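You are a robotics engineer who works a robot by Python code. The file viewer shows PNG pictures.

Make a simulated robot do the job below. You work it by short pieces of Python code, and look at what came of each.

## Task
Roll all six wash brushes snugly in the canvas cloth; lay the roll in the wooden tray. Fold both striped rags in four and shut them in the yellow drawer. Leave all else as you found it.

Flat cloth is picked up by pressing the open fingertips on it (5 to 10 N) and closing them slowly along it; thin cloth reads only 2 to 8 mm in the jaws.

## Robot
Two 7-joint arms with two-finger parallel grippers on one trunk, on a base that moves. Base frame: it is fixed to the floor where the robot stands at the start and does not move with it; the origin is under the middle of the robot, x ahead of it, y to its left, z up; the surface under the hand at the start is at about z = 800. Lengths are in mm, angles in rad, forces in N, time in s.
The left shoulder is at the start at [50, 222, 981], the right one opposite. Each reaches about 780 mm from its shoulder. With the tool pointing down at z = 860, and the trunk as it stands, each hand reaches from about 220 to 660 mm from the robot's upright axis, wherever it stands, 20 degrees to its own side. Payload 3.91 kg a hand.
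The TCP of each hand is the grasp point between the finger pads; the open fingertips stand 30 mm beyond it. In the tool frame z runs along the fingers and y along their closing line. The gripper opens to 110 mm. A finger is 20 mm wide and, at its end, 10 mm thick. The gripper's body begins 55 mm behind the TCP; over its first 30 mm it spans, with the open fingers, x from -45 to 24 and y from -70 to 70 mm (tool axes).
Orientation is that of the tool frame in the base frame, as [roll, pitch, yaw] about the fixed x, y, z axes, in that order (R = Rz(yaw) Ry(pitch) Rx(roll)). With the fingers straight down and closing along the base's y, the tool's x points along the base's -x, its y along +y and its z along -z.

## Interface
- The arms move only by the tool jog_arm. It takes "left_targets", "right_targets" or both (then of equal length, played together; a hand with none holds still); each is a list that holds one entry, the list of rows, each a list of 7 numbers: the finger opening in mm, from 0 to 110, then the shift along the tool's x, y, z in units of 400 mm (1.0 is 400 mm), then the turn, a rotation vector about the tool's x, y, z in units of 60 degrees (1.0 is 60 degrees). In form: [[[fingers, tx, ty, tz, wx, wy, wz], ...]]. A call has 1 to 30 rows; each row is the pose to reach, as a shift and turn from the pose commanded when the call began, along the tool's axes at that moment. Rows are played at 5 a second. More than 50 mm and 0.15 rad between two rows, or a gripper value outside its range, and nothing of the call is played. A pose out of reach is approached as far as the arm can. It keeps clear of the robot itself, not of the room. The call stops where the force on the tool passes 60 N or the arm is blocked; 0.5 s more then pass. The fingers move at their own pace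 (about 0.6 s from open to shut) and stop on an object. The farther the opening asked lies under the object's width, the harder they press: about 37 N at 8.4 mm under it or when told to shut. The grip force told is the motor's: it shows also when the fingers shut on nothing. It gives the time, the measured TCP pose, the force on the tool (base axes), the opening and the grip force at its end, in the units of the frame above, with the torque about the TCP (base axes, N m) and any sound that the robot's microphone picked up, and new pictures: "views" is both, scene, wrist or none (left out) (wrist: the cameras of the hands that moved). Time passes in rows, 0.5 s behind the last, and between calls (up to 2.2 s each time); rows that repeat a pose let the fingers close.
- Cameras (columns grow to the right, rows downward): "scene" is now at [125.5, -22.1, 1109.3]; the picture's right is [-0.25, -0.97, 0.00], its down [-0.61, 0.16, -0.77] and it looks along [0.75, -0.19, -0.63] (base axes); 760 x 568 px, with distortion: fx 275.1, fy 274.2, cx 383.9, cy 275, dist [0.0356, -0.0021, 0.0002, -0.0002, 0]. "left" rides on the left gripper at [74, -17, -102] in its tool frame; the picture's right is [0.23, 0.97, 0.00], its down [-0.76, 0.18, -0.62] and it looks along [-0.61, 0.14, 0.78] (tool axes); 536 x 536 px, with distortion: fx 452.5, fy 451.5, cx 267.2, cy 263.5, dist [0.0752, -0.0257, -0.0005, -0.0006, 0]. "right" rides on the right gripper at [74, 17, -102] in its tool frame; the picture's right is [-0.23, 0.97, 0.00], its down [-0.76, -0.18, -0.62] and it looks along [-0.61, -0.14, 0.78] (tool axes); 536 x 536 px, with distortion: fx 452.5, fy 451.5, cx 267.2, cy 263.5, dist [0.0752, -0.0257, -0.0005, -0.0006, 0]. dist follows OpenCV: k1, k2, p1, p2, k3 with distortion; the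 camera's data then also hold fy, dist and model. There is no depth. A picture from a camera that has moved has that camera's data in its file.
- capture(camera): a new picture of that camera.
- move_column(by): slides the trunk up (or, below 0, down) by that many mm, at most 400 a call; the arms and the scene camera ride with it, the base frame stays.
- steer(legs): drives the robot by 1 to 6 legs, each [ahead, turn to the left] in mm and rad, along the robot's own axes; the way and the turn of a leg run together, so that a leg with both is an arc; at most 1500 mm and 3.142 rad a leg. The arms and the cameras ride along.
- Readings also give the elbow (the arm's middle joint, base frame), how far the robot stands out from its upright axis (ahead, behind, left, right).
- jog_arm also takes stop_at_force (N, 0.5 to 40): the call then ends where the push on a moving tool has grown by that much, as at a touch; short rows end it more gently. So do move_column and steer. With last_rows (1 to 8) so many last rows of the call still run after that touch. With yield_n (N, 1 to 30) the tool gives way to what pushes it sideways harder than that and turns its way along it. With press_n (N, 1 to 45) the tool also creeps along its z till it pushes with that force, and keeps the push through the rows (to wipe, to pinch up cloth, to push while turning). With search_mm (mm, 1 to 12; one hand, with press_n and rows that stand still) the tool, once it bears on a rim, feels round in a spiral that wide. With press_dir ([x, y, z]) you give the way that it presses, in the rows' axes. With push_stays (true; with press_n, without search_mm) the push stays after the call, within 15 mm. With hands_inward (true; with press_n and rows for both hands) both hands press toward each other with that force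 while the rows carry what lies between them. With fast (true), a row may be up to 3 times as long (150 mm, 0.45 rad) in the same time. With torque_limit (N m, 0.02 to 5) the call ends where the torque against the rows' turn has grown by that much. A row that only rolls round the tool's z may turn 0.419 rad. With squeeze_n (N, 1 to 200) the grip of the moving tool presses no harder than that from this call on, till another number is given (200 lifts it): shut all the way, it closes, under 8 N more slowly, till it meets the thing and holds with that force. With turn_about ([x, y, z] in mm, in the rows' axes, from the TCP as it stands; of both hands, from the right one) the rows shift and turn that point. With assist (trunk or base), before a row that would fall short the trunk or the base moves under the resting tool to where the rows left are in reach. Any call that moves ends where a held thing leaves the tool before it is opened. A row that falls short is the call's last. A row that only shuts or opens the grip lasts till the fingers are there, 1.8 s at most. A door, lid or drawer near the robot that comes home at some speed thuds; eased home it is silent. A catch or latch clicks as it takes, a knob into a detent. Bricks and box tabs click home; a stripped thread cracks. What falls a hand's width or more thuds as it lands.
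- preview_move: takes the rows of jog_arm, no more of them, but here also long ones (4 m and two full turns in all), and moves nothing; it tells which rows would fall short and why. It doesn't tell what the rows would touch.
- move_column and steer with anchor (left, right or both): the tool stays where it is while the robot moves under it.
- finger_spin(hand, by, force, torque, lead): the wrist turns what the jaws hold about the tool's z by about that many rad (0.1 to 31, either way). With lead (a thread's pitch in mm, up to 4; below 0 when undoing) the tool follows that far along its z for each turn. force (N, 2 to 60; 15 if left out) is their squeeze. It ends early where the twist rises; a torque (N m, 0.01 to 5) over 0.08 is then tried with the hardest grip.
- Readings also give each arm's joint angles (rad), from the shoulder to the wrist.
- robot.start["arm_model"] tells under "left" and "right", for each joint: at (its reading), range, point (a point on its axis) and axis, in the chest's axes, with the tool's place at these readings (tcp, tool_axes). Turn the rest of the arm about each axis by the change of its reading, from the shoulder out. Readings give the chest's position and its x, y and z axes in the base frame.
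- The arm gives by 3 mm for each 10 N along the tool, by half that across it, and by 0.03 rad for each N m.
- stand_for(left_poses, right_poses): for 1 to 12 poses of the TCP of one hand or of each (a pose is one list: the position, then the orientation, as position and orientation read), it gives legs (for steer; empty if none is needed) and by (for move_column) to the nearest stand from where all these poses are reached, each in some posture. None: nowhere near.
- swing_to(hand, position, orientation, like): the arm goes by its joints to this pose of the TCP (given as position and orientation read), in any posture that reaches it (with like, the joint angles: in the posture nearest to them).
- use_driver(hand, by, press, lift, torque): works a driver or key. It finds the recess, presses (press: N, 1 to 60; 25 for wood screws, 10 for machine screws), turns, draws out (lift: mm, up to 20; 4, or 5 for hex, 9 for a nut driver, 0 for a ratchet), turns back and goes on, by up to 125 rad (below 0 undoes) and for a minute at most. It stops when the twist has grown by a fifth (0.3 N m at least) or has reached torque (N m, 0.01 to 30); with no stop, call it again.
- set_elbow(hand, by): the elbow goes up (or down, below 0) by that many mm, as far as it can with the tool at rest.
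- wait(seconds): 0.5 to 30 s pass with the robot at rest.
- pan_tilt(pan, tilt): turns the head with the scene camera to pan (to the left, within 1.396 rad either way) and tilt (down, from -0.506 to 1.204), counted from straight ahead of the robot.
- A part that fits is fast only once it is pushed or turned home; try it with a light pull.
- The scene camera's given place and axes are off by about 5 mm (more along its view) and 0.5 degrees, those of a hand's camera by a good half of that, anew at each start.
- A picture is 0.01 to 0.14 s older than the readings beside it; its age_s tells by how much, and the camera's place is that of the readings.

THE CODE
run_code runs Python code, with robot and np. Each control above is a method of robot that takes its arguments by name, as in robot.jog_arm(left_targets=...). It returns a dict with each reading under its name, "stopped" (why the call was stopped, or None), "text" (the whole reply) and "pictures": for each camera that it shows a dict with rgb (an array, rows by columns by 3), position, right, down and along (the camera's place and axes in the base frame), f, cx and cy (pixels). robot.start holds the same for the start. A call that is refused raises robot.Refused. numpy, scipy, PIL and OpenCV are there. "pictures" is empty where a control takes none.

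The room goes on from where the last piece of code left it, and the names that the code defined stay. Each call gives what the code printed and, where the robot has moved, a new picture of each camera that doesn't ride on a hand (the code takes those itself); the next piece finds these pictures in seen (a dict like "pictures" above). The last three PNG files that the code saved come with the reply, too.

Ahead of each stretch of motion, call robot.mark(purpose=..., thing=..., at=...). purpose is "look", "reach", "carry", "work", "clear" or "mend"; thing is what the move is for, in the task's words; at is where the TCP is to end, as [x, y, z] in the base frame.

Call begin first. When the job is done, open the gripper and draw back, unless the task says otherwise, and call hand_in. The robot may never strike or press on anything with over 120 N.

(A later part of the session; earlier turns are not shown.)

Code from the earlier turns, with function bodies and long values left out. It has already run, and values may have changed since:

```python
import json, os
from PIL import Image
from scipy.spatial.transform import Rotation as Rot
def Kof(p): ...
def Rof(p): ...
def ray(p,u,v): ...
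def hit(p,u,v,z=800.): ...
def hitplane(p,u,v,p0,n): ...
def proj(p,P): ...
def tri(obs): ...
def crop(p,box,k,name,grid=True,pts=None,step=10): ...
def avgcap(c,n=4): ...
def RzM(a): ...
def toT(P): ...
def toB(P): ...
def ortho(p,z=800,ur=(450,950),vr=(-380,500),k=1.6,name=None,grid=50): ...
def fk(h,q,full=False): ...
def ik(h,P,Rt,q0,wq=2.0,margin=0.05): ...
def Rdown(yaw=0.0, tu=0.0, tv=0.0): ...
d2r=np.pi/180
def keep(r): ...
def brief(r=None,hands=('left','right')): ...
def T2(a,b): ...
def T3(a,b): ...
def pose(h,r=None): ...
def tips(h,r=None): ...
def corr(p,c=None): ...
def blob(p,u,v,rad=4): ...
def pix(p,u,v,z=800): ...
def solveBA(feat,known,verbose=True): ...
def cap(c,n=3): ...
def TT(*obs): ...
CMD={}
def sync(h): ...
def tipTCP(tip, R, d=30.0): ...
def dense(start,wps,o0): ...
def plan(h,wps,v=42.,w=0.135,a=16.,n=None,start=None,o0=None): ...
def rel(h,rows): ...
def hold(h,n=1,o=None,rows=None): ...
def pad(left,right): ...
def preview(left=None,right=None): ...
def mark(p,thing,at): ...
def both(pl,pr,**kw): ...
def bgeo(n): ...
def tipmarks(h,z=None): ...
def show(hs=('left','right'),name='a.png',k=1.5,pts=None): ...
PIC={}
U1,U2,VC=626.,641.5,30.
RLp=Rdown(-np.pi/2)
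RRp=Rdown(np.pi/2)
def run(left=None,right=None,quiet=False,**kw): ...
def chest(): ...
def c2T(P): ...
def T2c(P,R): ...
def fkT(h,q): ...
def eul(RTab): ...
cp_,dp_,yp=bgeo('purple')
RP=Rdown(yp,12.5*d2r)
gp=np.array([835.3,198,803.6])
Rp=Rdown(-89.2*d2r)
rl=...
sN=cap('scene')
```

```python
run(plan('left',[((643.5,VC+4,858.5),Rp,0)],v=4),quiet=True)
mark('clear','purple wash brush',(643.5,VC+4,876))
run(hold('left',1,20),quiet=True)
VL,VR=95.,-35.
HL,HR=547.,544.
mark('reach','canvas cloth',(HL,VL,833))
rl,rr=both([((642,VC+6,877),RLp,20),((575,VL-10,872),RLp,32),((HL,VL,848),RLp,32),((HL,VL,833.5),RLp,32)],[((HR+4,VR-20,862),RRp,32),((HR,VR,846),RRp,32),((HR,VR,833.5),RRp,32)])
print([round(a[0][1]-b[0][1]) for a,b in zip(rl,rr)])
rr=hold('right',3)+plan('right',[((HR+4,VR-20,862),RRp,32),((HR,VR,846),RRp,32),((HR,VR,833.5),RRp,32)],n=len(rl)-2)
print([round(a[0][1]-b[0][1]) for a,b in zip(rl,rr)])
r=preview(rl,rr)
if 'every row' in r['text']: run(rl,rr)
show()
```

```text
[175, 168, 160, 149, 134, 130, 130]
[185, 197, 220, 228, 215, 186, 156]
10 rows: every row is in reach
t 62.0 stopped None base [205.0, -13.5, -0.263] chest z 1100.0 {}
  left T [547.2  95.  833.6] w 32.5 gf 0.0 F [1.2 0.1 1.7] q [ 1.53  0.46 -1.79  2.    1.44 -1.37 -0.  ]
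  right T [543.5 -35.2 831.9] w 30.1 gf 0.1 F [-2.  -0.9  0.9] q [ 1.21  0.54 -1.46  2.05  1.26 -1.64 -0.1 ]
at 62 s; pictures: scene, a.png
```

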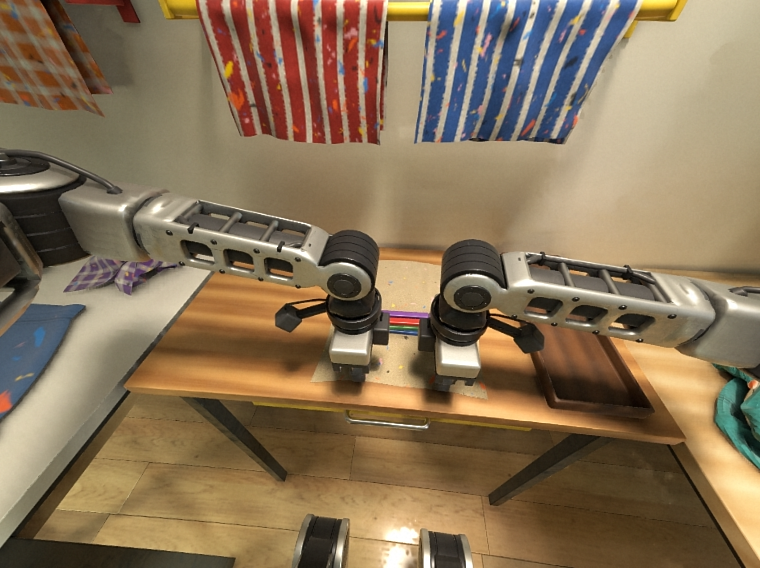

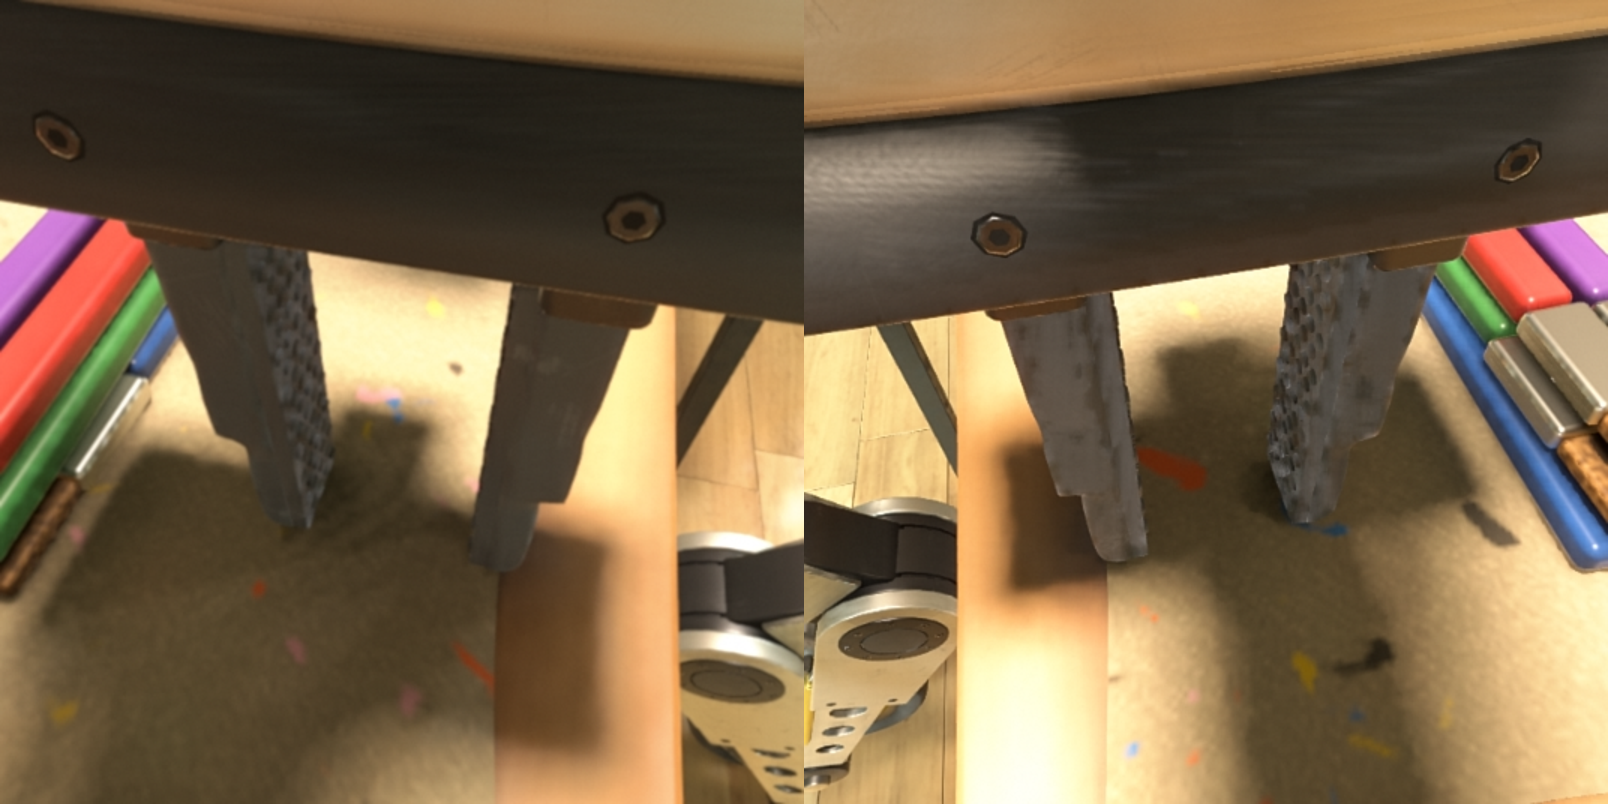

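```python
for h in('left','right'): sync(h)
mark('work','canvas cloth',(HL,VL,831))
def closing(h,o0,step=4,pre=4,post=2):
    P,R=CMD[h]; os_=[o0]*pre+list(np.arange(o0-step,2,-step))+[0]*post
    return [(P,R,float(o)) for o in os_]
a,b=closing('left',32),closing('right',30)
run(a,b,press_n=7,squeeze_n=20); show()
```

```text
resync left 2.2 0.005
  resync right 0.9 0.008
t 66.2 stopped None base [205.0, -13.5, -0.263] chest z 1100.1 {}
  left T [546.8  94.1 831.6] w 6.5 gf 16.6 F [ 0.8 -0.3  6.4] q [ 1.52  0.46 -1.79  2.    1.43 -1.36 -0.  ]
  right T [543.7 -35.3 831. ] w 1.9 gf 18.2 F [-1.3  0.4  7. ] q [ 1.21  0.54 -1.47  2.05  1.25 -1.64 -0.1 ]
at 66 s; pictures: scene, a.png
```

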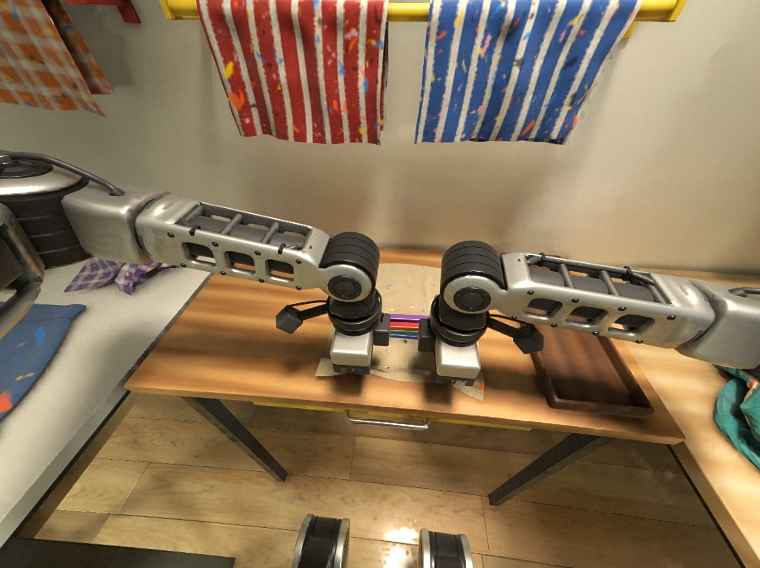

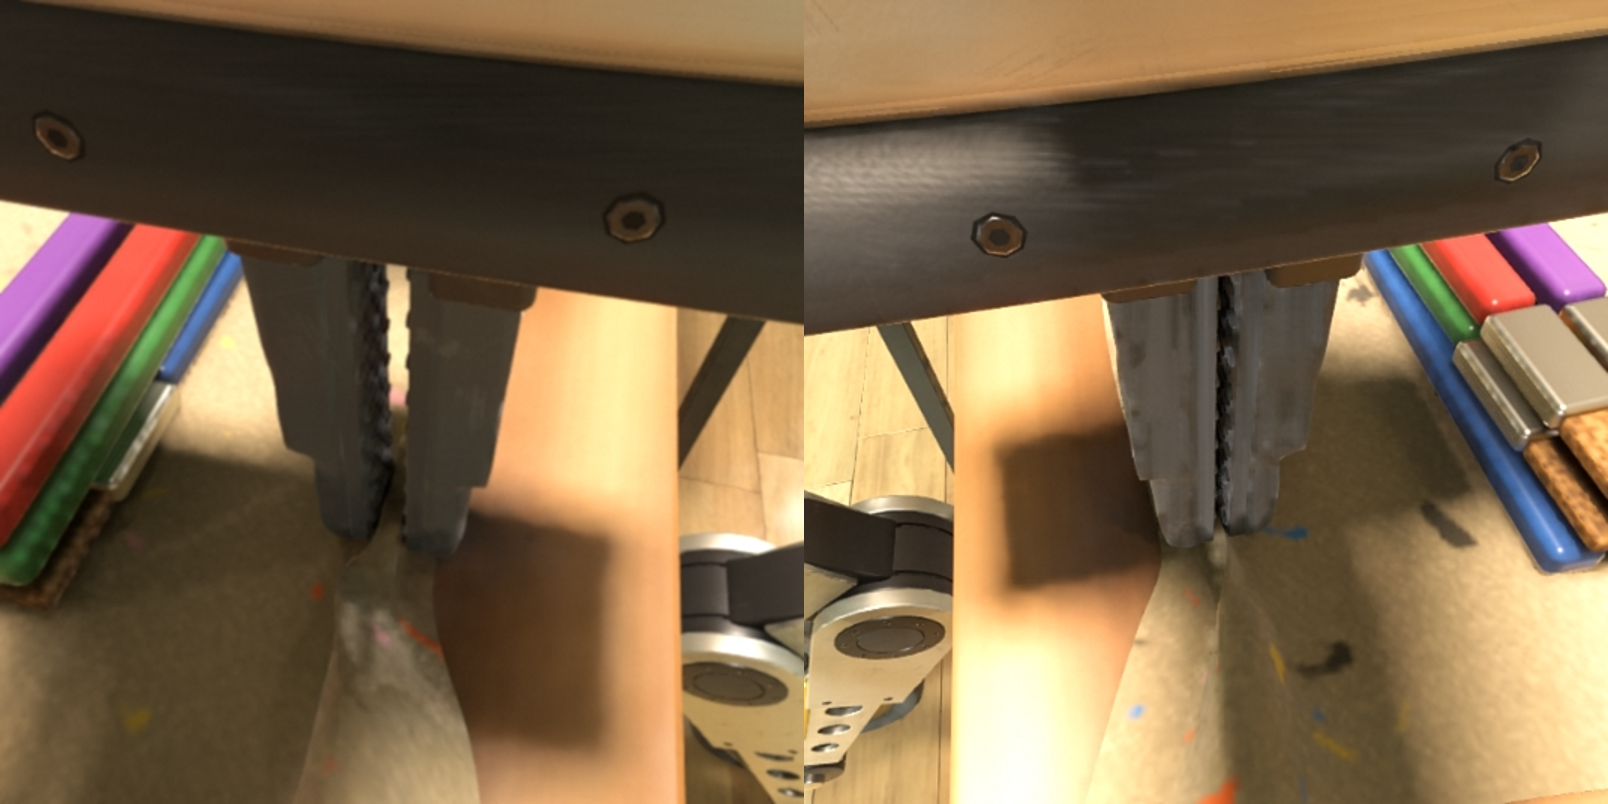

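```python
def multi(specs,name='a.png'):
    ims=[]
    for p,z,ur,vr,k in specs:
        ortho(p,z,ur,vr,k,'t.png',grid=10); ims.append(np.array(Image.open('t.png')))
    H=max(i.shape[0] for i in ims); ims=[np.pad(i,((0,H-i.shape[0]),(0,4),(0,0))) for i in ims]
    Image.fromarray(np.hstack(ims)).save(name); os.remove('t.png')
multi([(PIC['left'],803,(520,650),(70,150),5),(PIC['left'],827,(520,650),(70,150),5),(PIC['right'],803,(520,650),(-90,-10),5),(PIC['right'],827,(520,650),(-90,-10),5)])
```

```text
at 66 s; pictures: a.png
```

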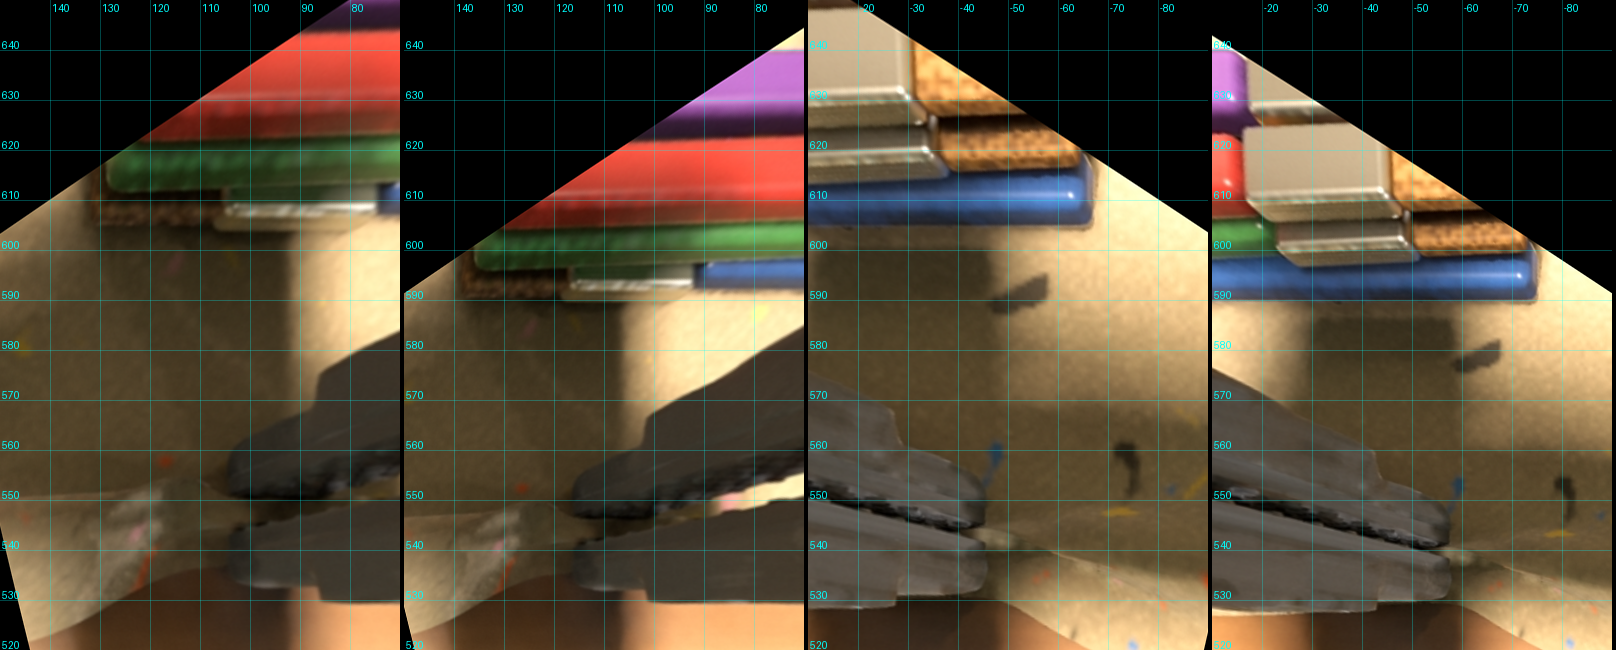

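```python
def Rh(h,t): return Rdown(-np.pi/2 if h=='left' else np.pi/2,t*d2r)
def flap(h,v,L):
    w=[]
    for a,t in((18,0),(45,-2),(70,-5)):
        w.append((tipTCP((605-L*np.cos(a*d2r),v,801+L*np.sin(a*d2r)),Rh(h,t)),Rh(h,t),0))
    r=L-26.5
    for a,t in((88,-9),(55,-14),(12,-20)):
        w.append((tipTCP((609+r*np.cos(a*d2r),v,828+r*np.sin(a*d2r)),Rh(h,t)),Rh(h,t),0))
    return w
rl,rr=both(flap('left',94.5,57),flap('right',-35,60),v=14,a=6)
r=preview(rl,rr)
mark('work','canvas cloth',rl[-1][0])
if 'every row' in r['text']: run(rl,rr)
show()
```

```text
13 rows: every row is in reach
t 69.3 stopped None base [205.0, -13.5, -0.263] chest z 1101.0 {}
  left T [649.6  94.7 859.4] w 6.2 gf 17.8 F [-0.8 -0.1  1.4] q [ 1.5   0.27 -1.68  1.25  1.84 -1.62 -0.6 ]
  right T [652.1 -34.8 859.8] w 1.9 gf 19.1 F [-1.1 -1.1  1.4] q [ 1.31  0.3  -1.36  1.26  1.58 -1.83 -0.6 ]
at 69 s; pictures: scene, a.png
```

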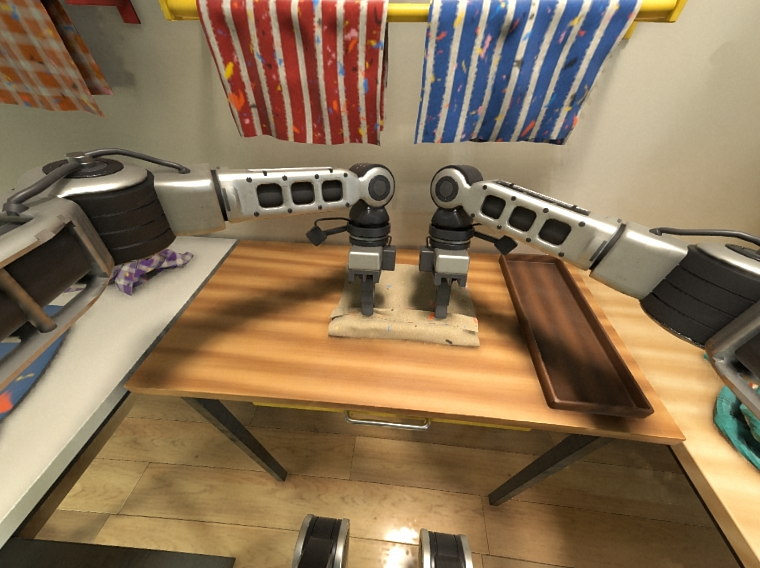

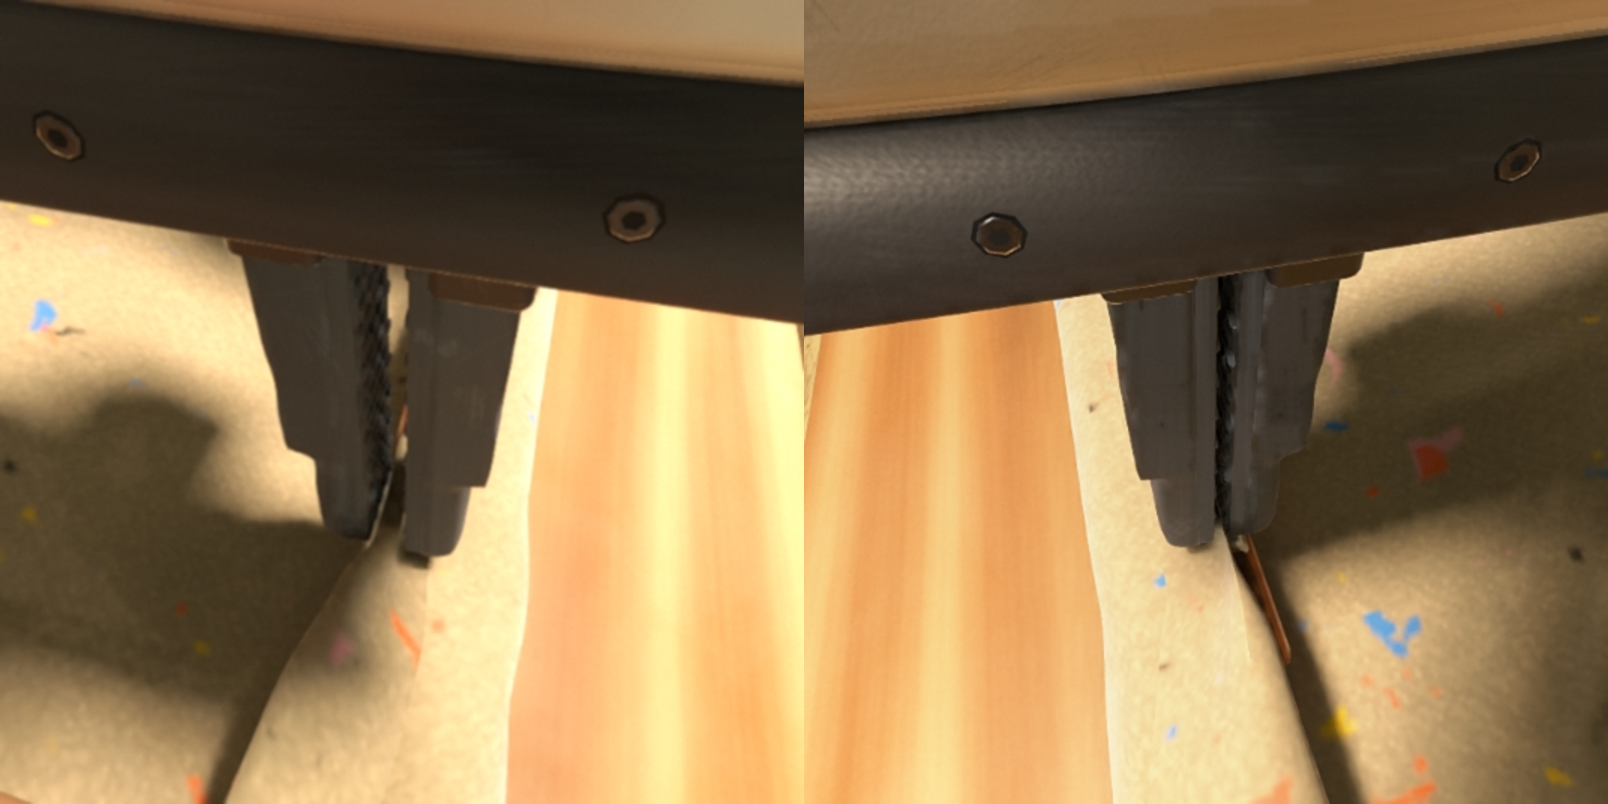

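```python
sN=cap('scene'); crop(sN,(300,250,510,370),7,'a.png')
multi([(PIC['left'],827,(590,700),(70,170),6),(PIC['right'],827,(590,700),(-110,-10),6)],'b.png')
```

```text
at 69 s; pictures: a.png, b.png
```

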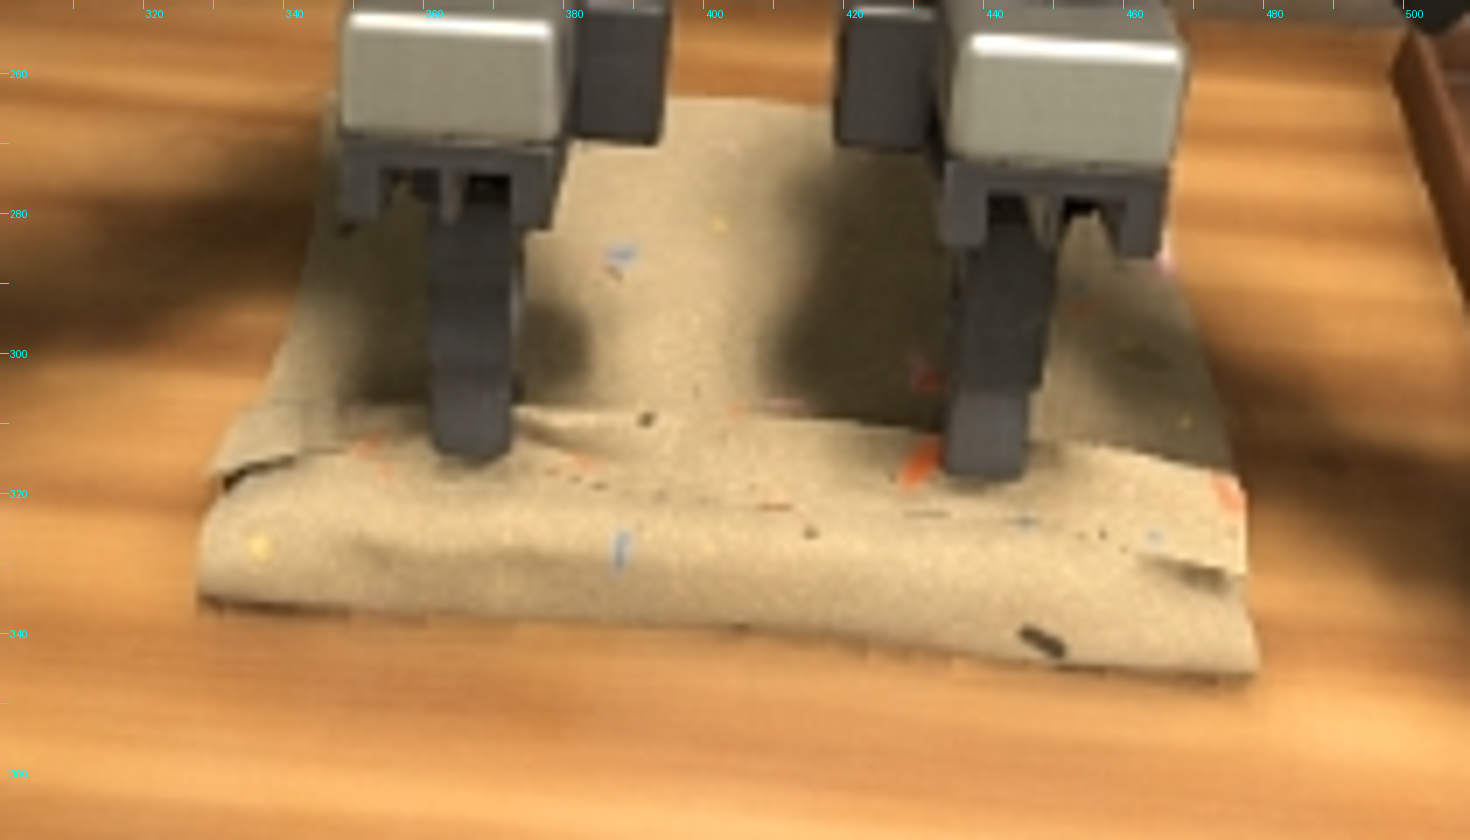

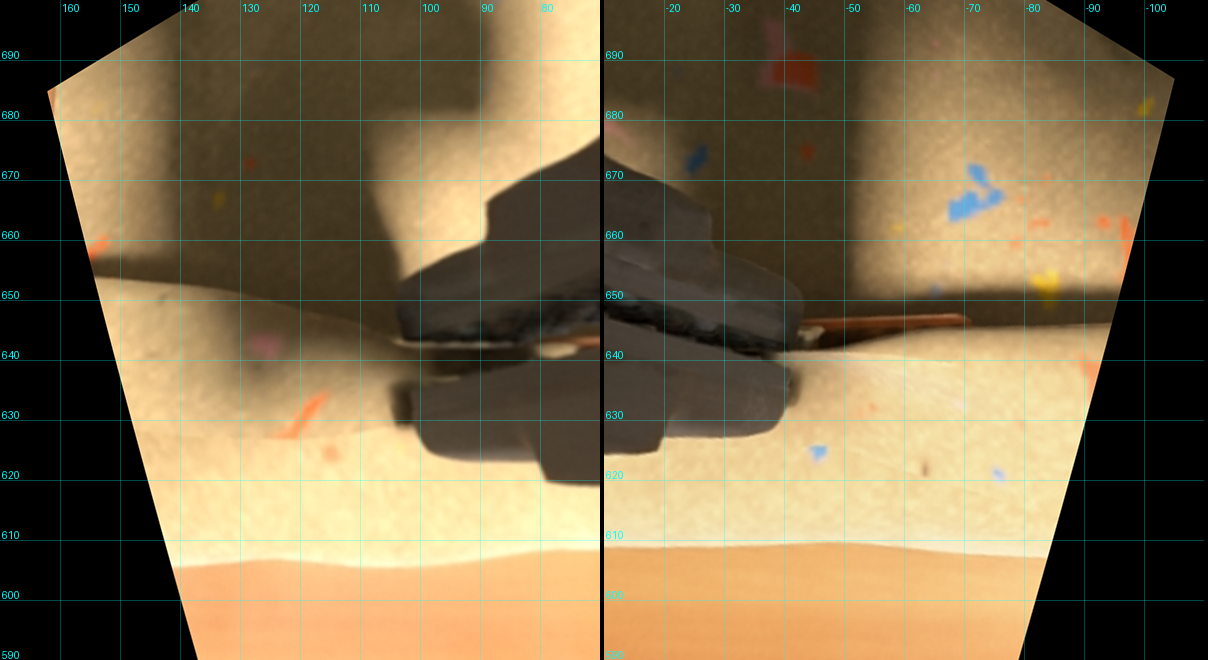

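```python
for uv in[(340,336),(400,339),(460,344.5)]: print(toT(hit(sN,*uv,803)).round(1))
mark('reach','canvas roll',(627,95,833.5))
P0,R0=CMD['left']
rl=[(P0+[0,0,1],R0,20),(P0+[0,0,2],R0,58)]
rl+=plan('left',[(tipTCP((629,95,834),Rh('left',-8)),Rh('left',-8),58),(tipTCP((627,95,820),RLp),RLp,58),(tipTCP((627,95,804),RLp),RLp,58)],start=rl[-1][:2],v=14,a=8)
run(rl); show()
sN=cap('scene'); crop(sN,(300,250,510,370),7,'b.png')
```

```text
[601.6 140.8 803. ]
[604.8  33.2 803. ]
[603.2 -71.7 803. ]
t 71.4 stopped None base [205.0, -13.5, -0.263] chest z 1101.0 {}
  left T [627.5  95.1 831.7] w 58.0 gf 0.0 F [1.5 0.3 2. ] q [ 1.51  0.4  -1.75  1.68  1.49 -1.38 -0.28]
at 71 s; pictures: scene, a.png, b.png
```

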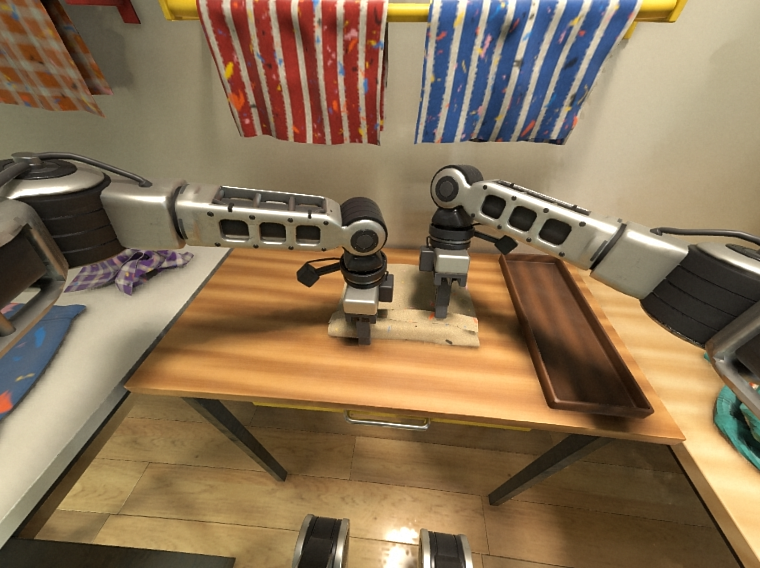

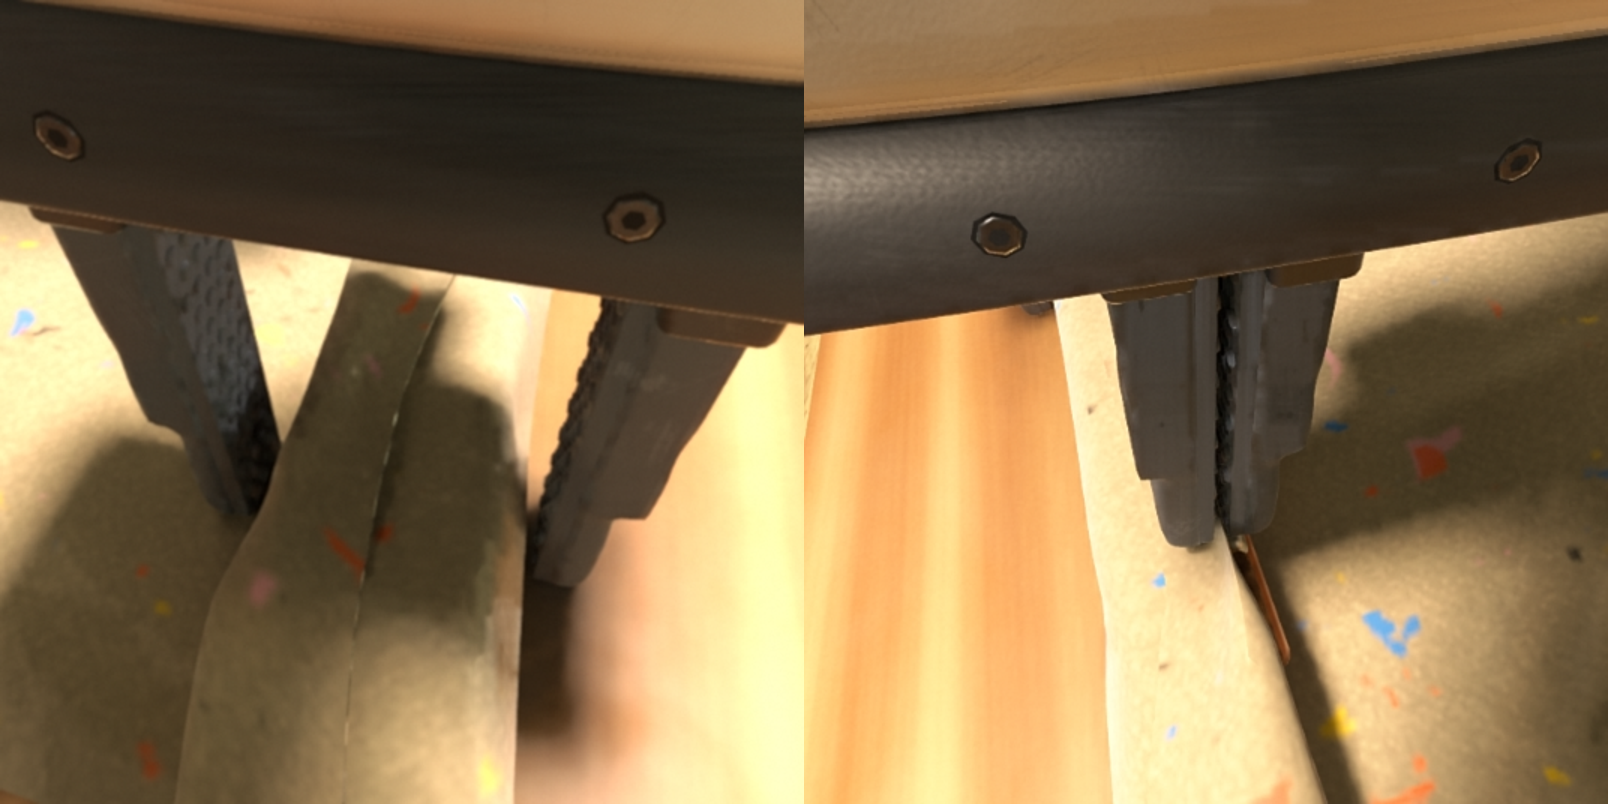

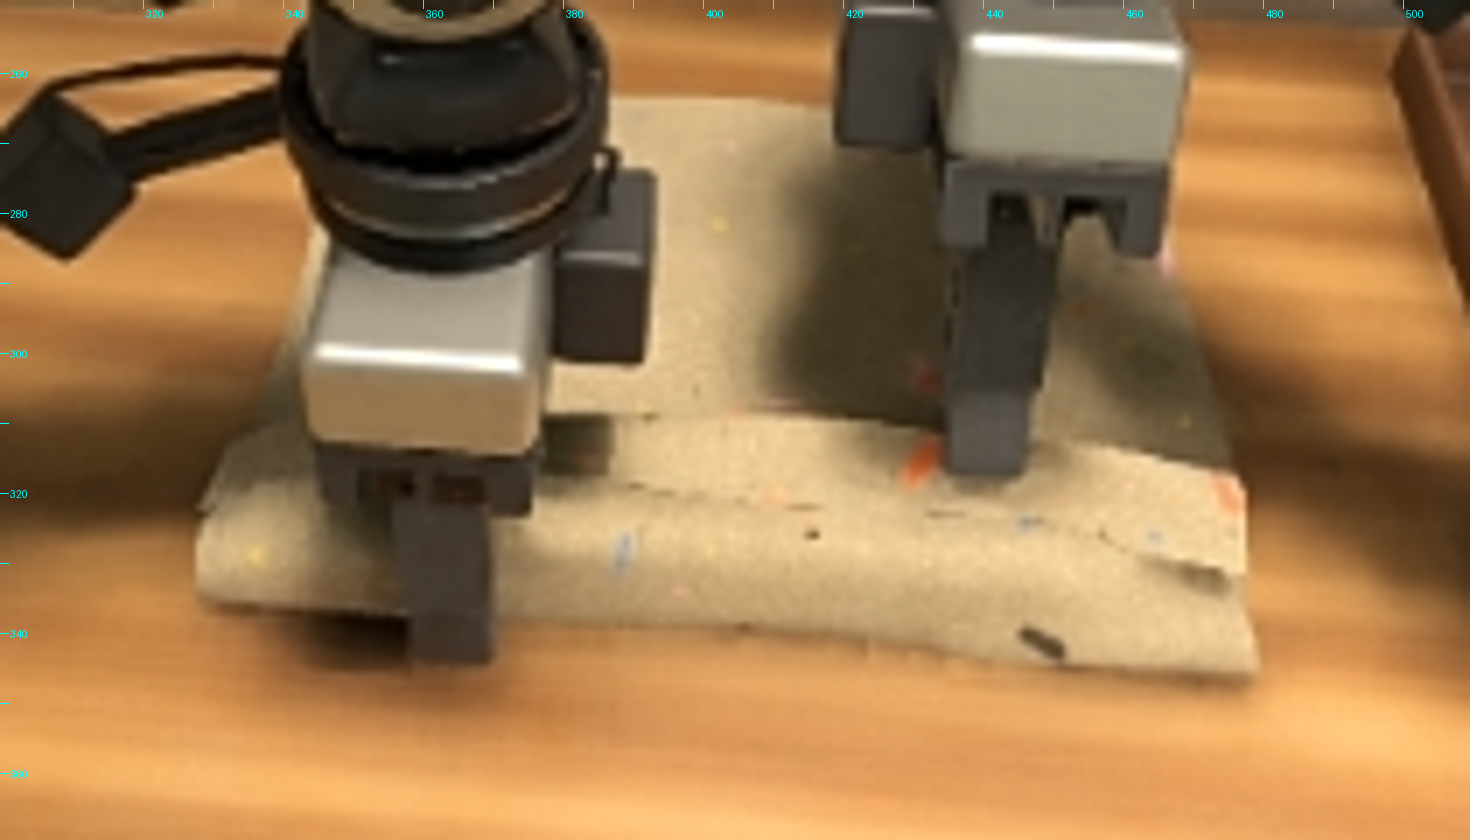

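```python
sync('left'); P0,R0=CMD['left']; P1=np.array([627,95,833.6])
mark('work','canvas roll',P1)
run([(P1,RLp,float(o)) for o in(52,46,40,34,0,0)],squeeze_n=10)
sync('right')
mark('reach','canvas roll',(627,-35,833.6))
P0,R0=CMD['right']
rr=[(P0+[0,0,1],R0,20),(P0+[0,0,2],R0,58)]
rr+=plan('right',[(tipTCP((629,-35,835),Rh('right',-8)),Rh('right',-8),58),(tipTCP((627,-35,820),RRp),RRp,58),(tipTCP((627,-35,804),RRp),RRp,58)],start=rr[-1][:2],v=14,a=8)
run(None,rr); show()
sN=cap('scene'); crop(sN,(300,250,510,370),7,'b.png')
```

```text
t 78.5 stopped None base [205.0, -13.5, -0.263] chest z 1101.0 {}
  left T [627.3  95.  832.6] w 31.3 gf 8.8 F [1.7 0.7 1.1] q [ 1.51  0.4  -1.75  1.68  1.49 -1.38 -0.28]
t 80.8 stopped None base [205.0, -13.5, -0.263] chest z 1100.5 {}
  right T [626.5 -36.  834.3] w 57.7 gf 0.0 F [-1.2 -0.7  0.1] q [ 1.26  0.47 -1.44  1.72  1.31 -1.6  -0.35]
at 81 s; pictures: scene, a.png, b.png
```

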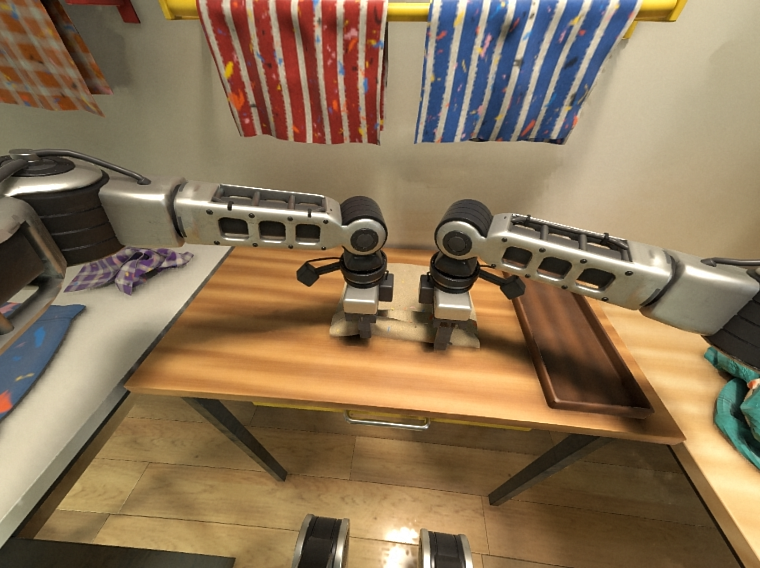

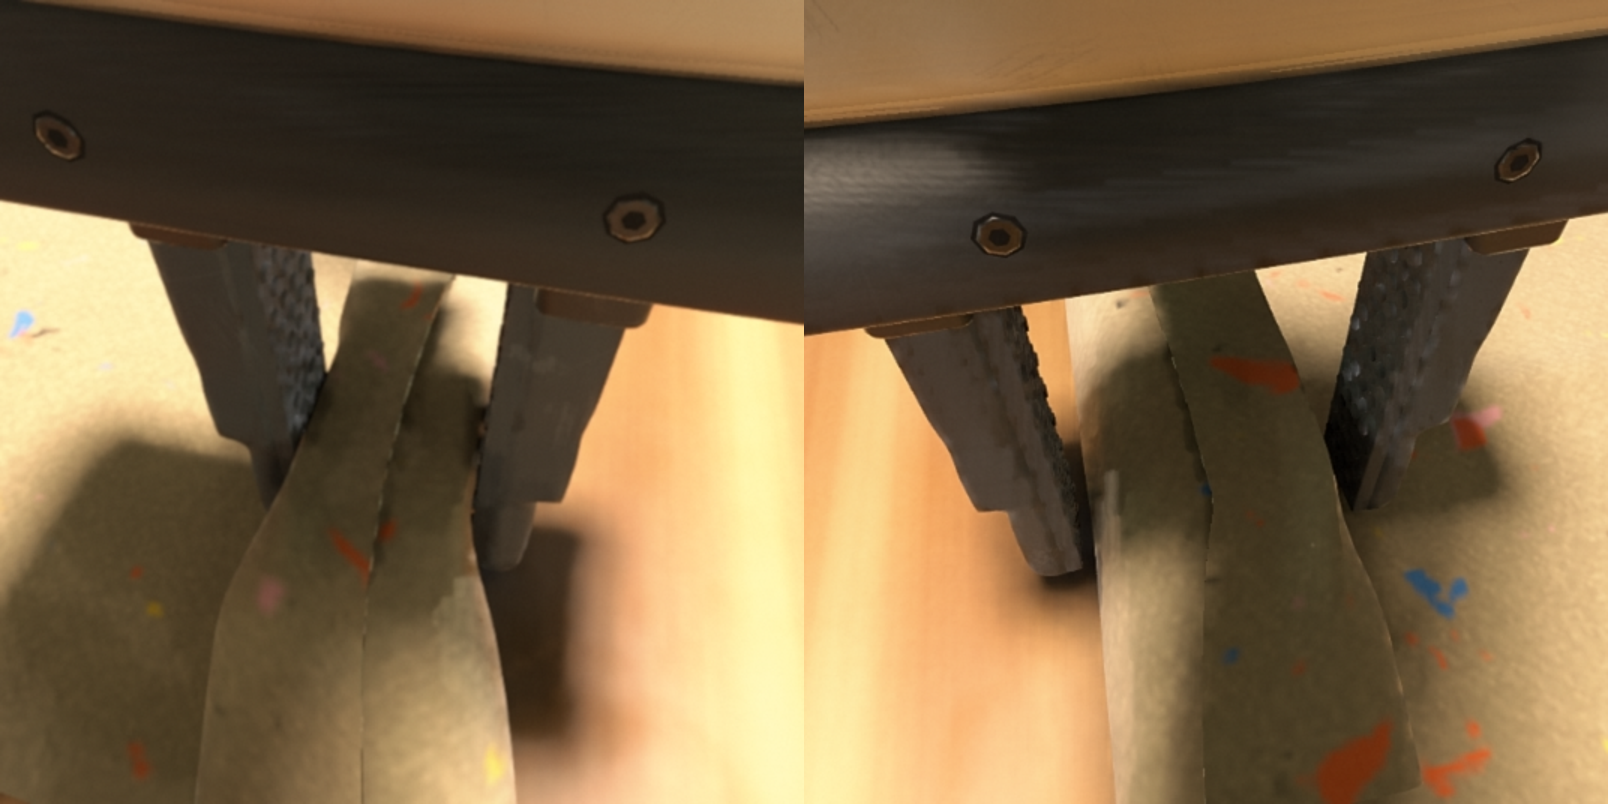

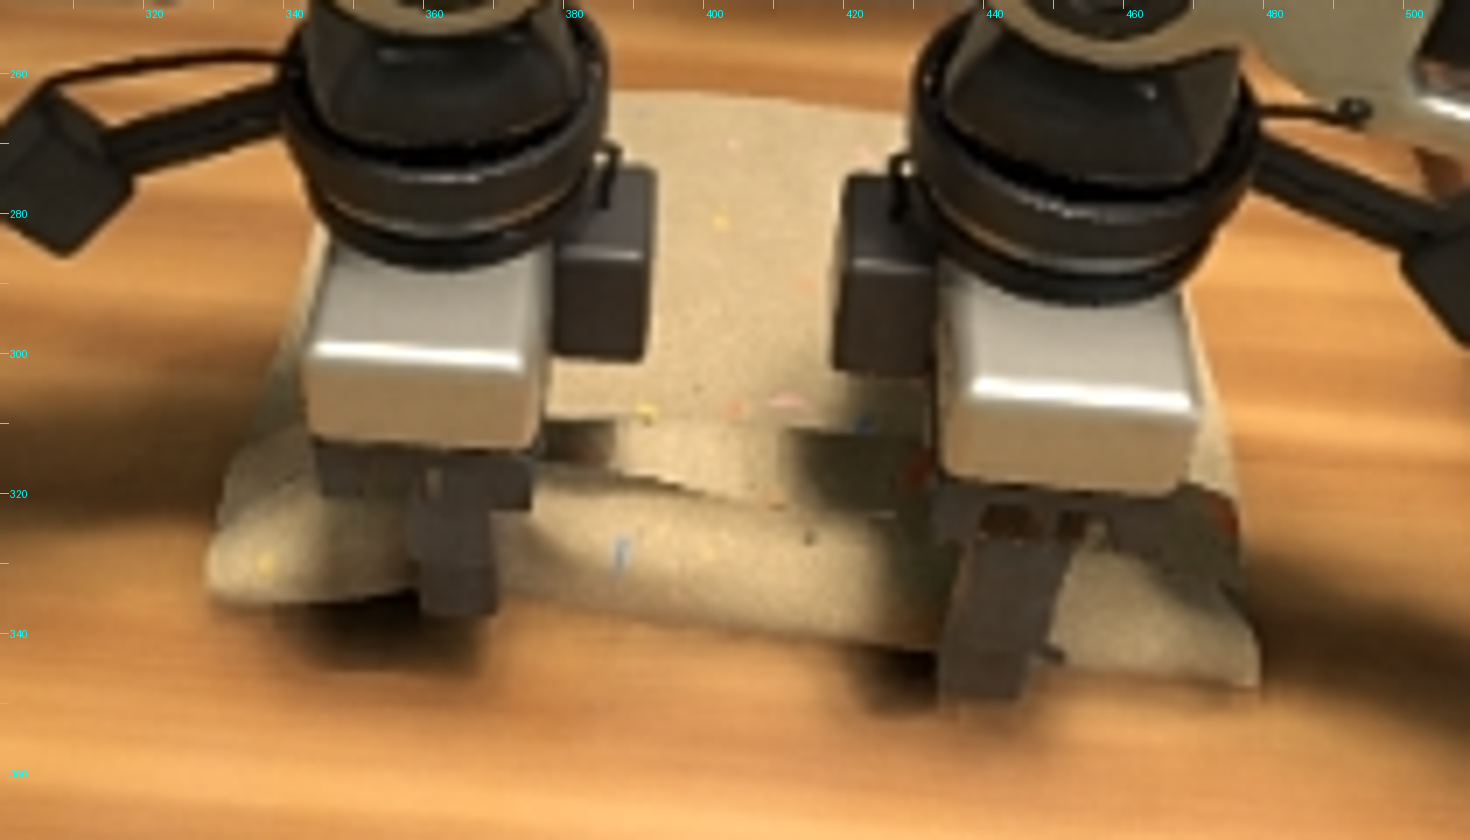

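```python
sync('right'); P1=np.array([627.3,-35,833.3])
mark('work','canvas roll',P1)
run(None,[(P1,RRp,float(o)) for o in(52,46,40,34,0,0)],squeeze_n=10)
sync('left');sync('right')
VV={'left':95.,'right':-35.}
def gpose(h,t,d,C,off=0.):
    R=Rh(h,t); return np.array([C[0],VV[h],C[1]])+R[:,2]*(d-30)+np.array([np.cos(t*d2r),0,np.sin(t*d2r)])*off,R
def turnrows(h,C0,C1,ang,n,lift=None):
    """turn the hand rigidly by ang (deg, forward >0) about the roll's axis, which goes from C0 to C1"""
    P0,R0=CMD[h]; c0=np.array([C0[0],P0[1],C0[1]]); c1=np.array([C1[0],P0[1],C1[1]]); rows=[]
    x=np.arange(1,n+1)/n; f=np.interp(x,np.linspace(0,1,200),np.cumsum(np.clip(np.minimum(np.linspace(0,1,200),1-np.linspace(0,1,200))/0.15,0.15,1))); f=f/f[-1]
    for a in f:
        Q=Rot.from_rotvec([0,a*ang*d2r,0]).as_matrix(); c=c0+(c1-c0)*np.array([a,0,np.sin(a*np.pi/2)])
        rows.append((c+Q@(P0-c0),Q@R0,0))
    return rows
C0=(627.3,814.5); C1=(606,832)
rl,rr=turnrows('left',C0,C1,50,10),turnrows('right',C0,C1,50,10)
print(rl[-1][1][:,2],Rh('left',-50)[:,2])
r=preview(rl,rr)
mark('work','canvas roll',rl[-1][0])
if 'every row' in r['text']: run(rl,rr)
def look(box=(290,270,520,400)):
    global sN
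    show(); sN=cap('scene'); crop(sN,box,6,'b.png')
look()
```

```text
t 83.3 stopped None base [205.0, -13.5, -0.263] chest z 1100.5 {}
  right T [627.  -34.4 833.4] w 32.9 gf 6.7 F [-2.2 -1.8  0.8] q [ 1.26  0.46 -1.44  1.71  1.3  -1.6  -0.36]
[-0.7657737   0.00299884 -0.64310313] [-0.76604444  0.         -0.64278761]
10 rows: every row is in reach
t 85.8 stopped None base [205.0, -13.5, -0.263] chest z 1099.2 {}
  left T [618.9  95.3 844. ] w 31.3 gf 9.6 F [-1.7  1.5 -0.6] q [ 1.36  0.08 -1.68  0.78  2.1  -1.99 -0.8 ]
  right T [620.5 -34.4 844.6] w 31.6 gf 9.1 F [ 0.2 -3.1 -1.4] q [ 1.38  0.12 -1.72  0.8   2.12 -1.99 -0.83]
at 87 s; pictures: scene, a.png, b.png
```

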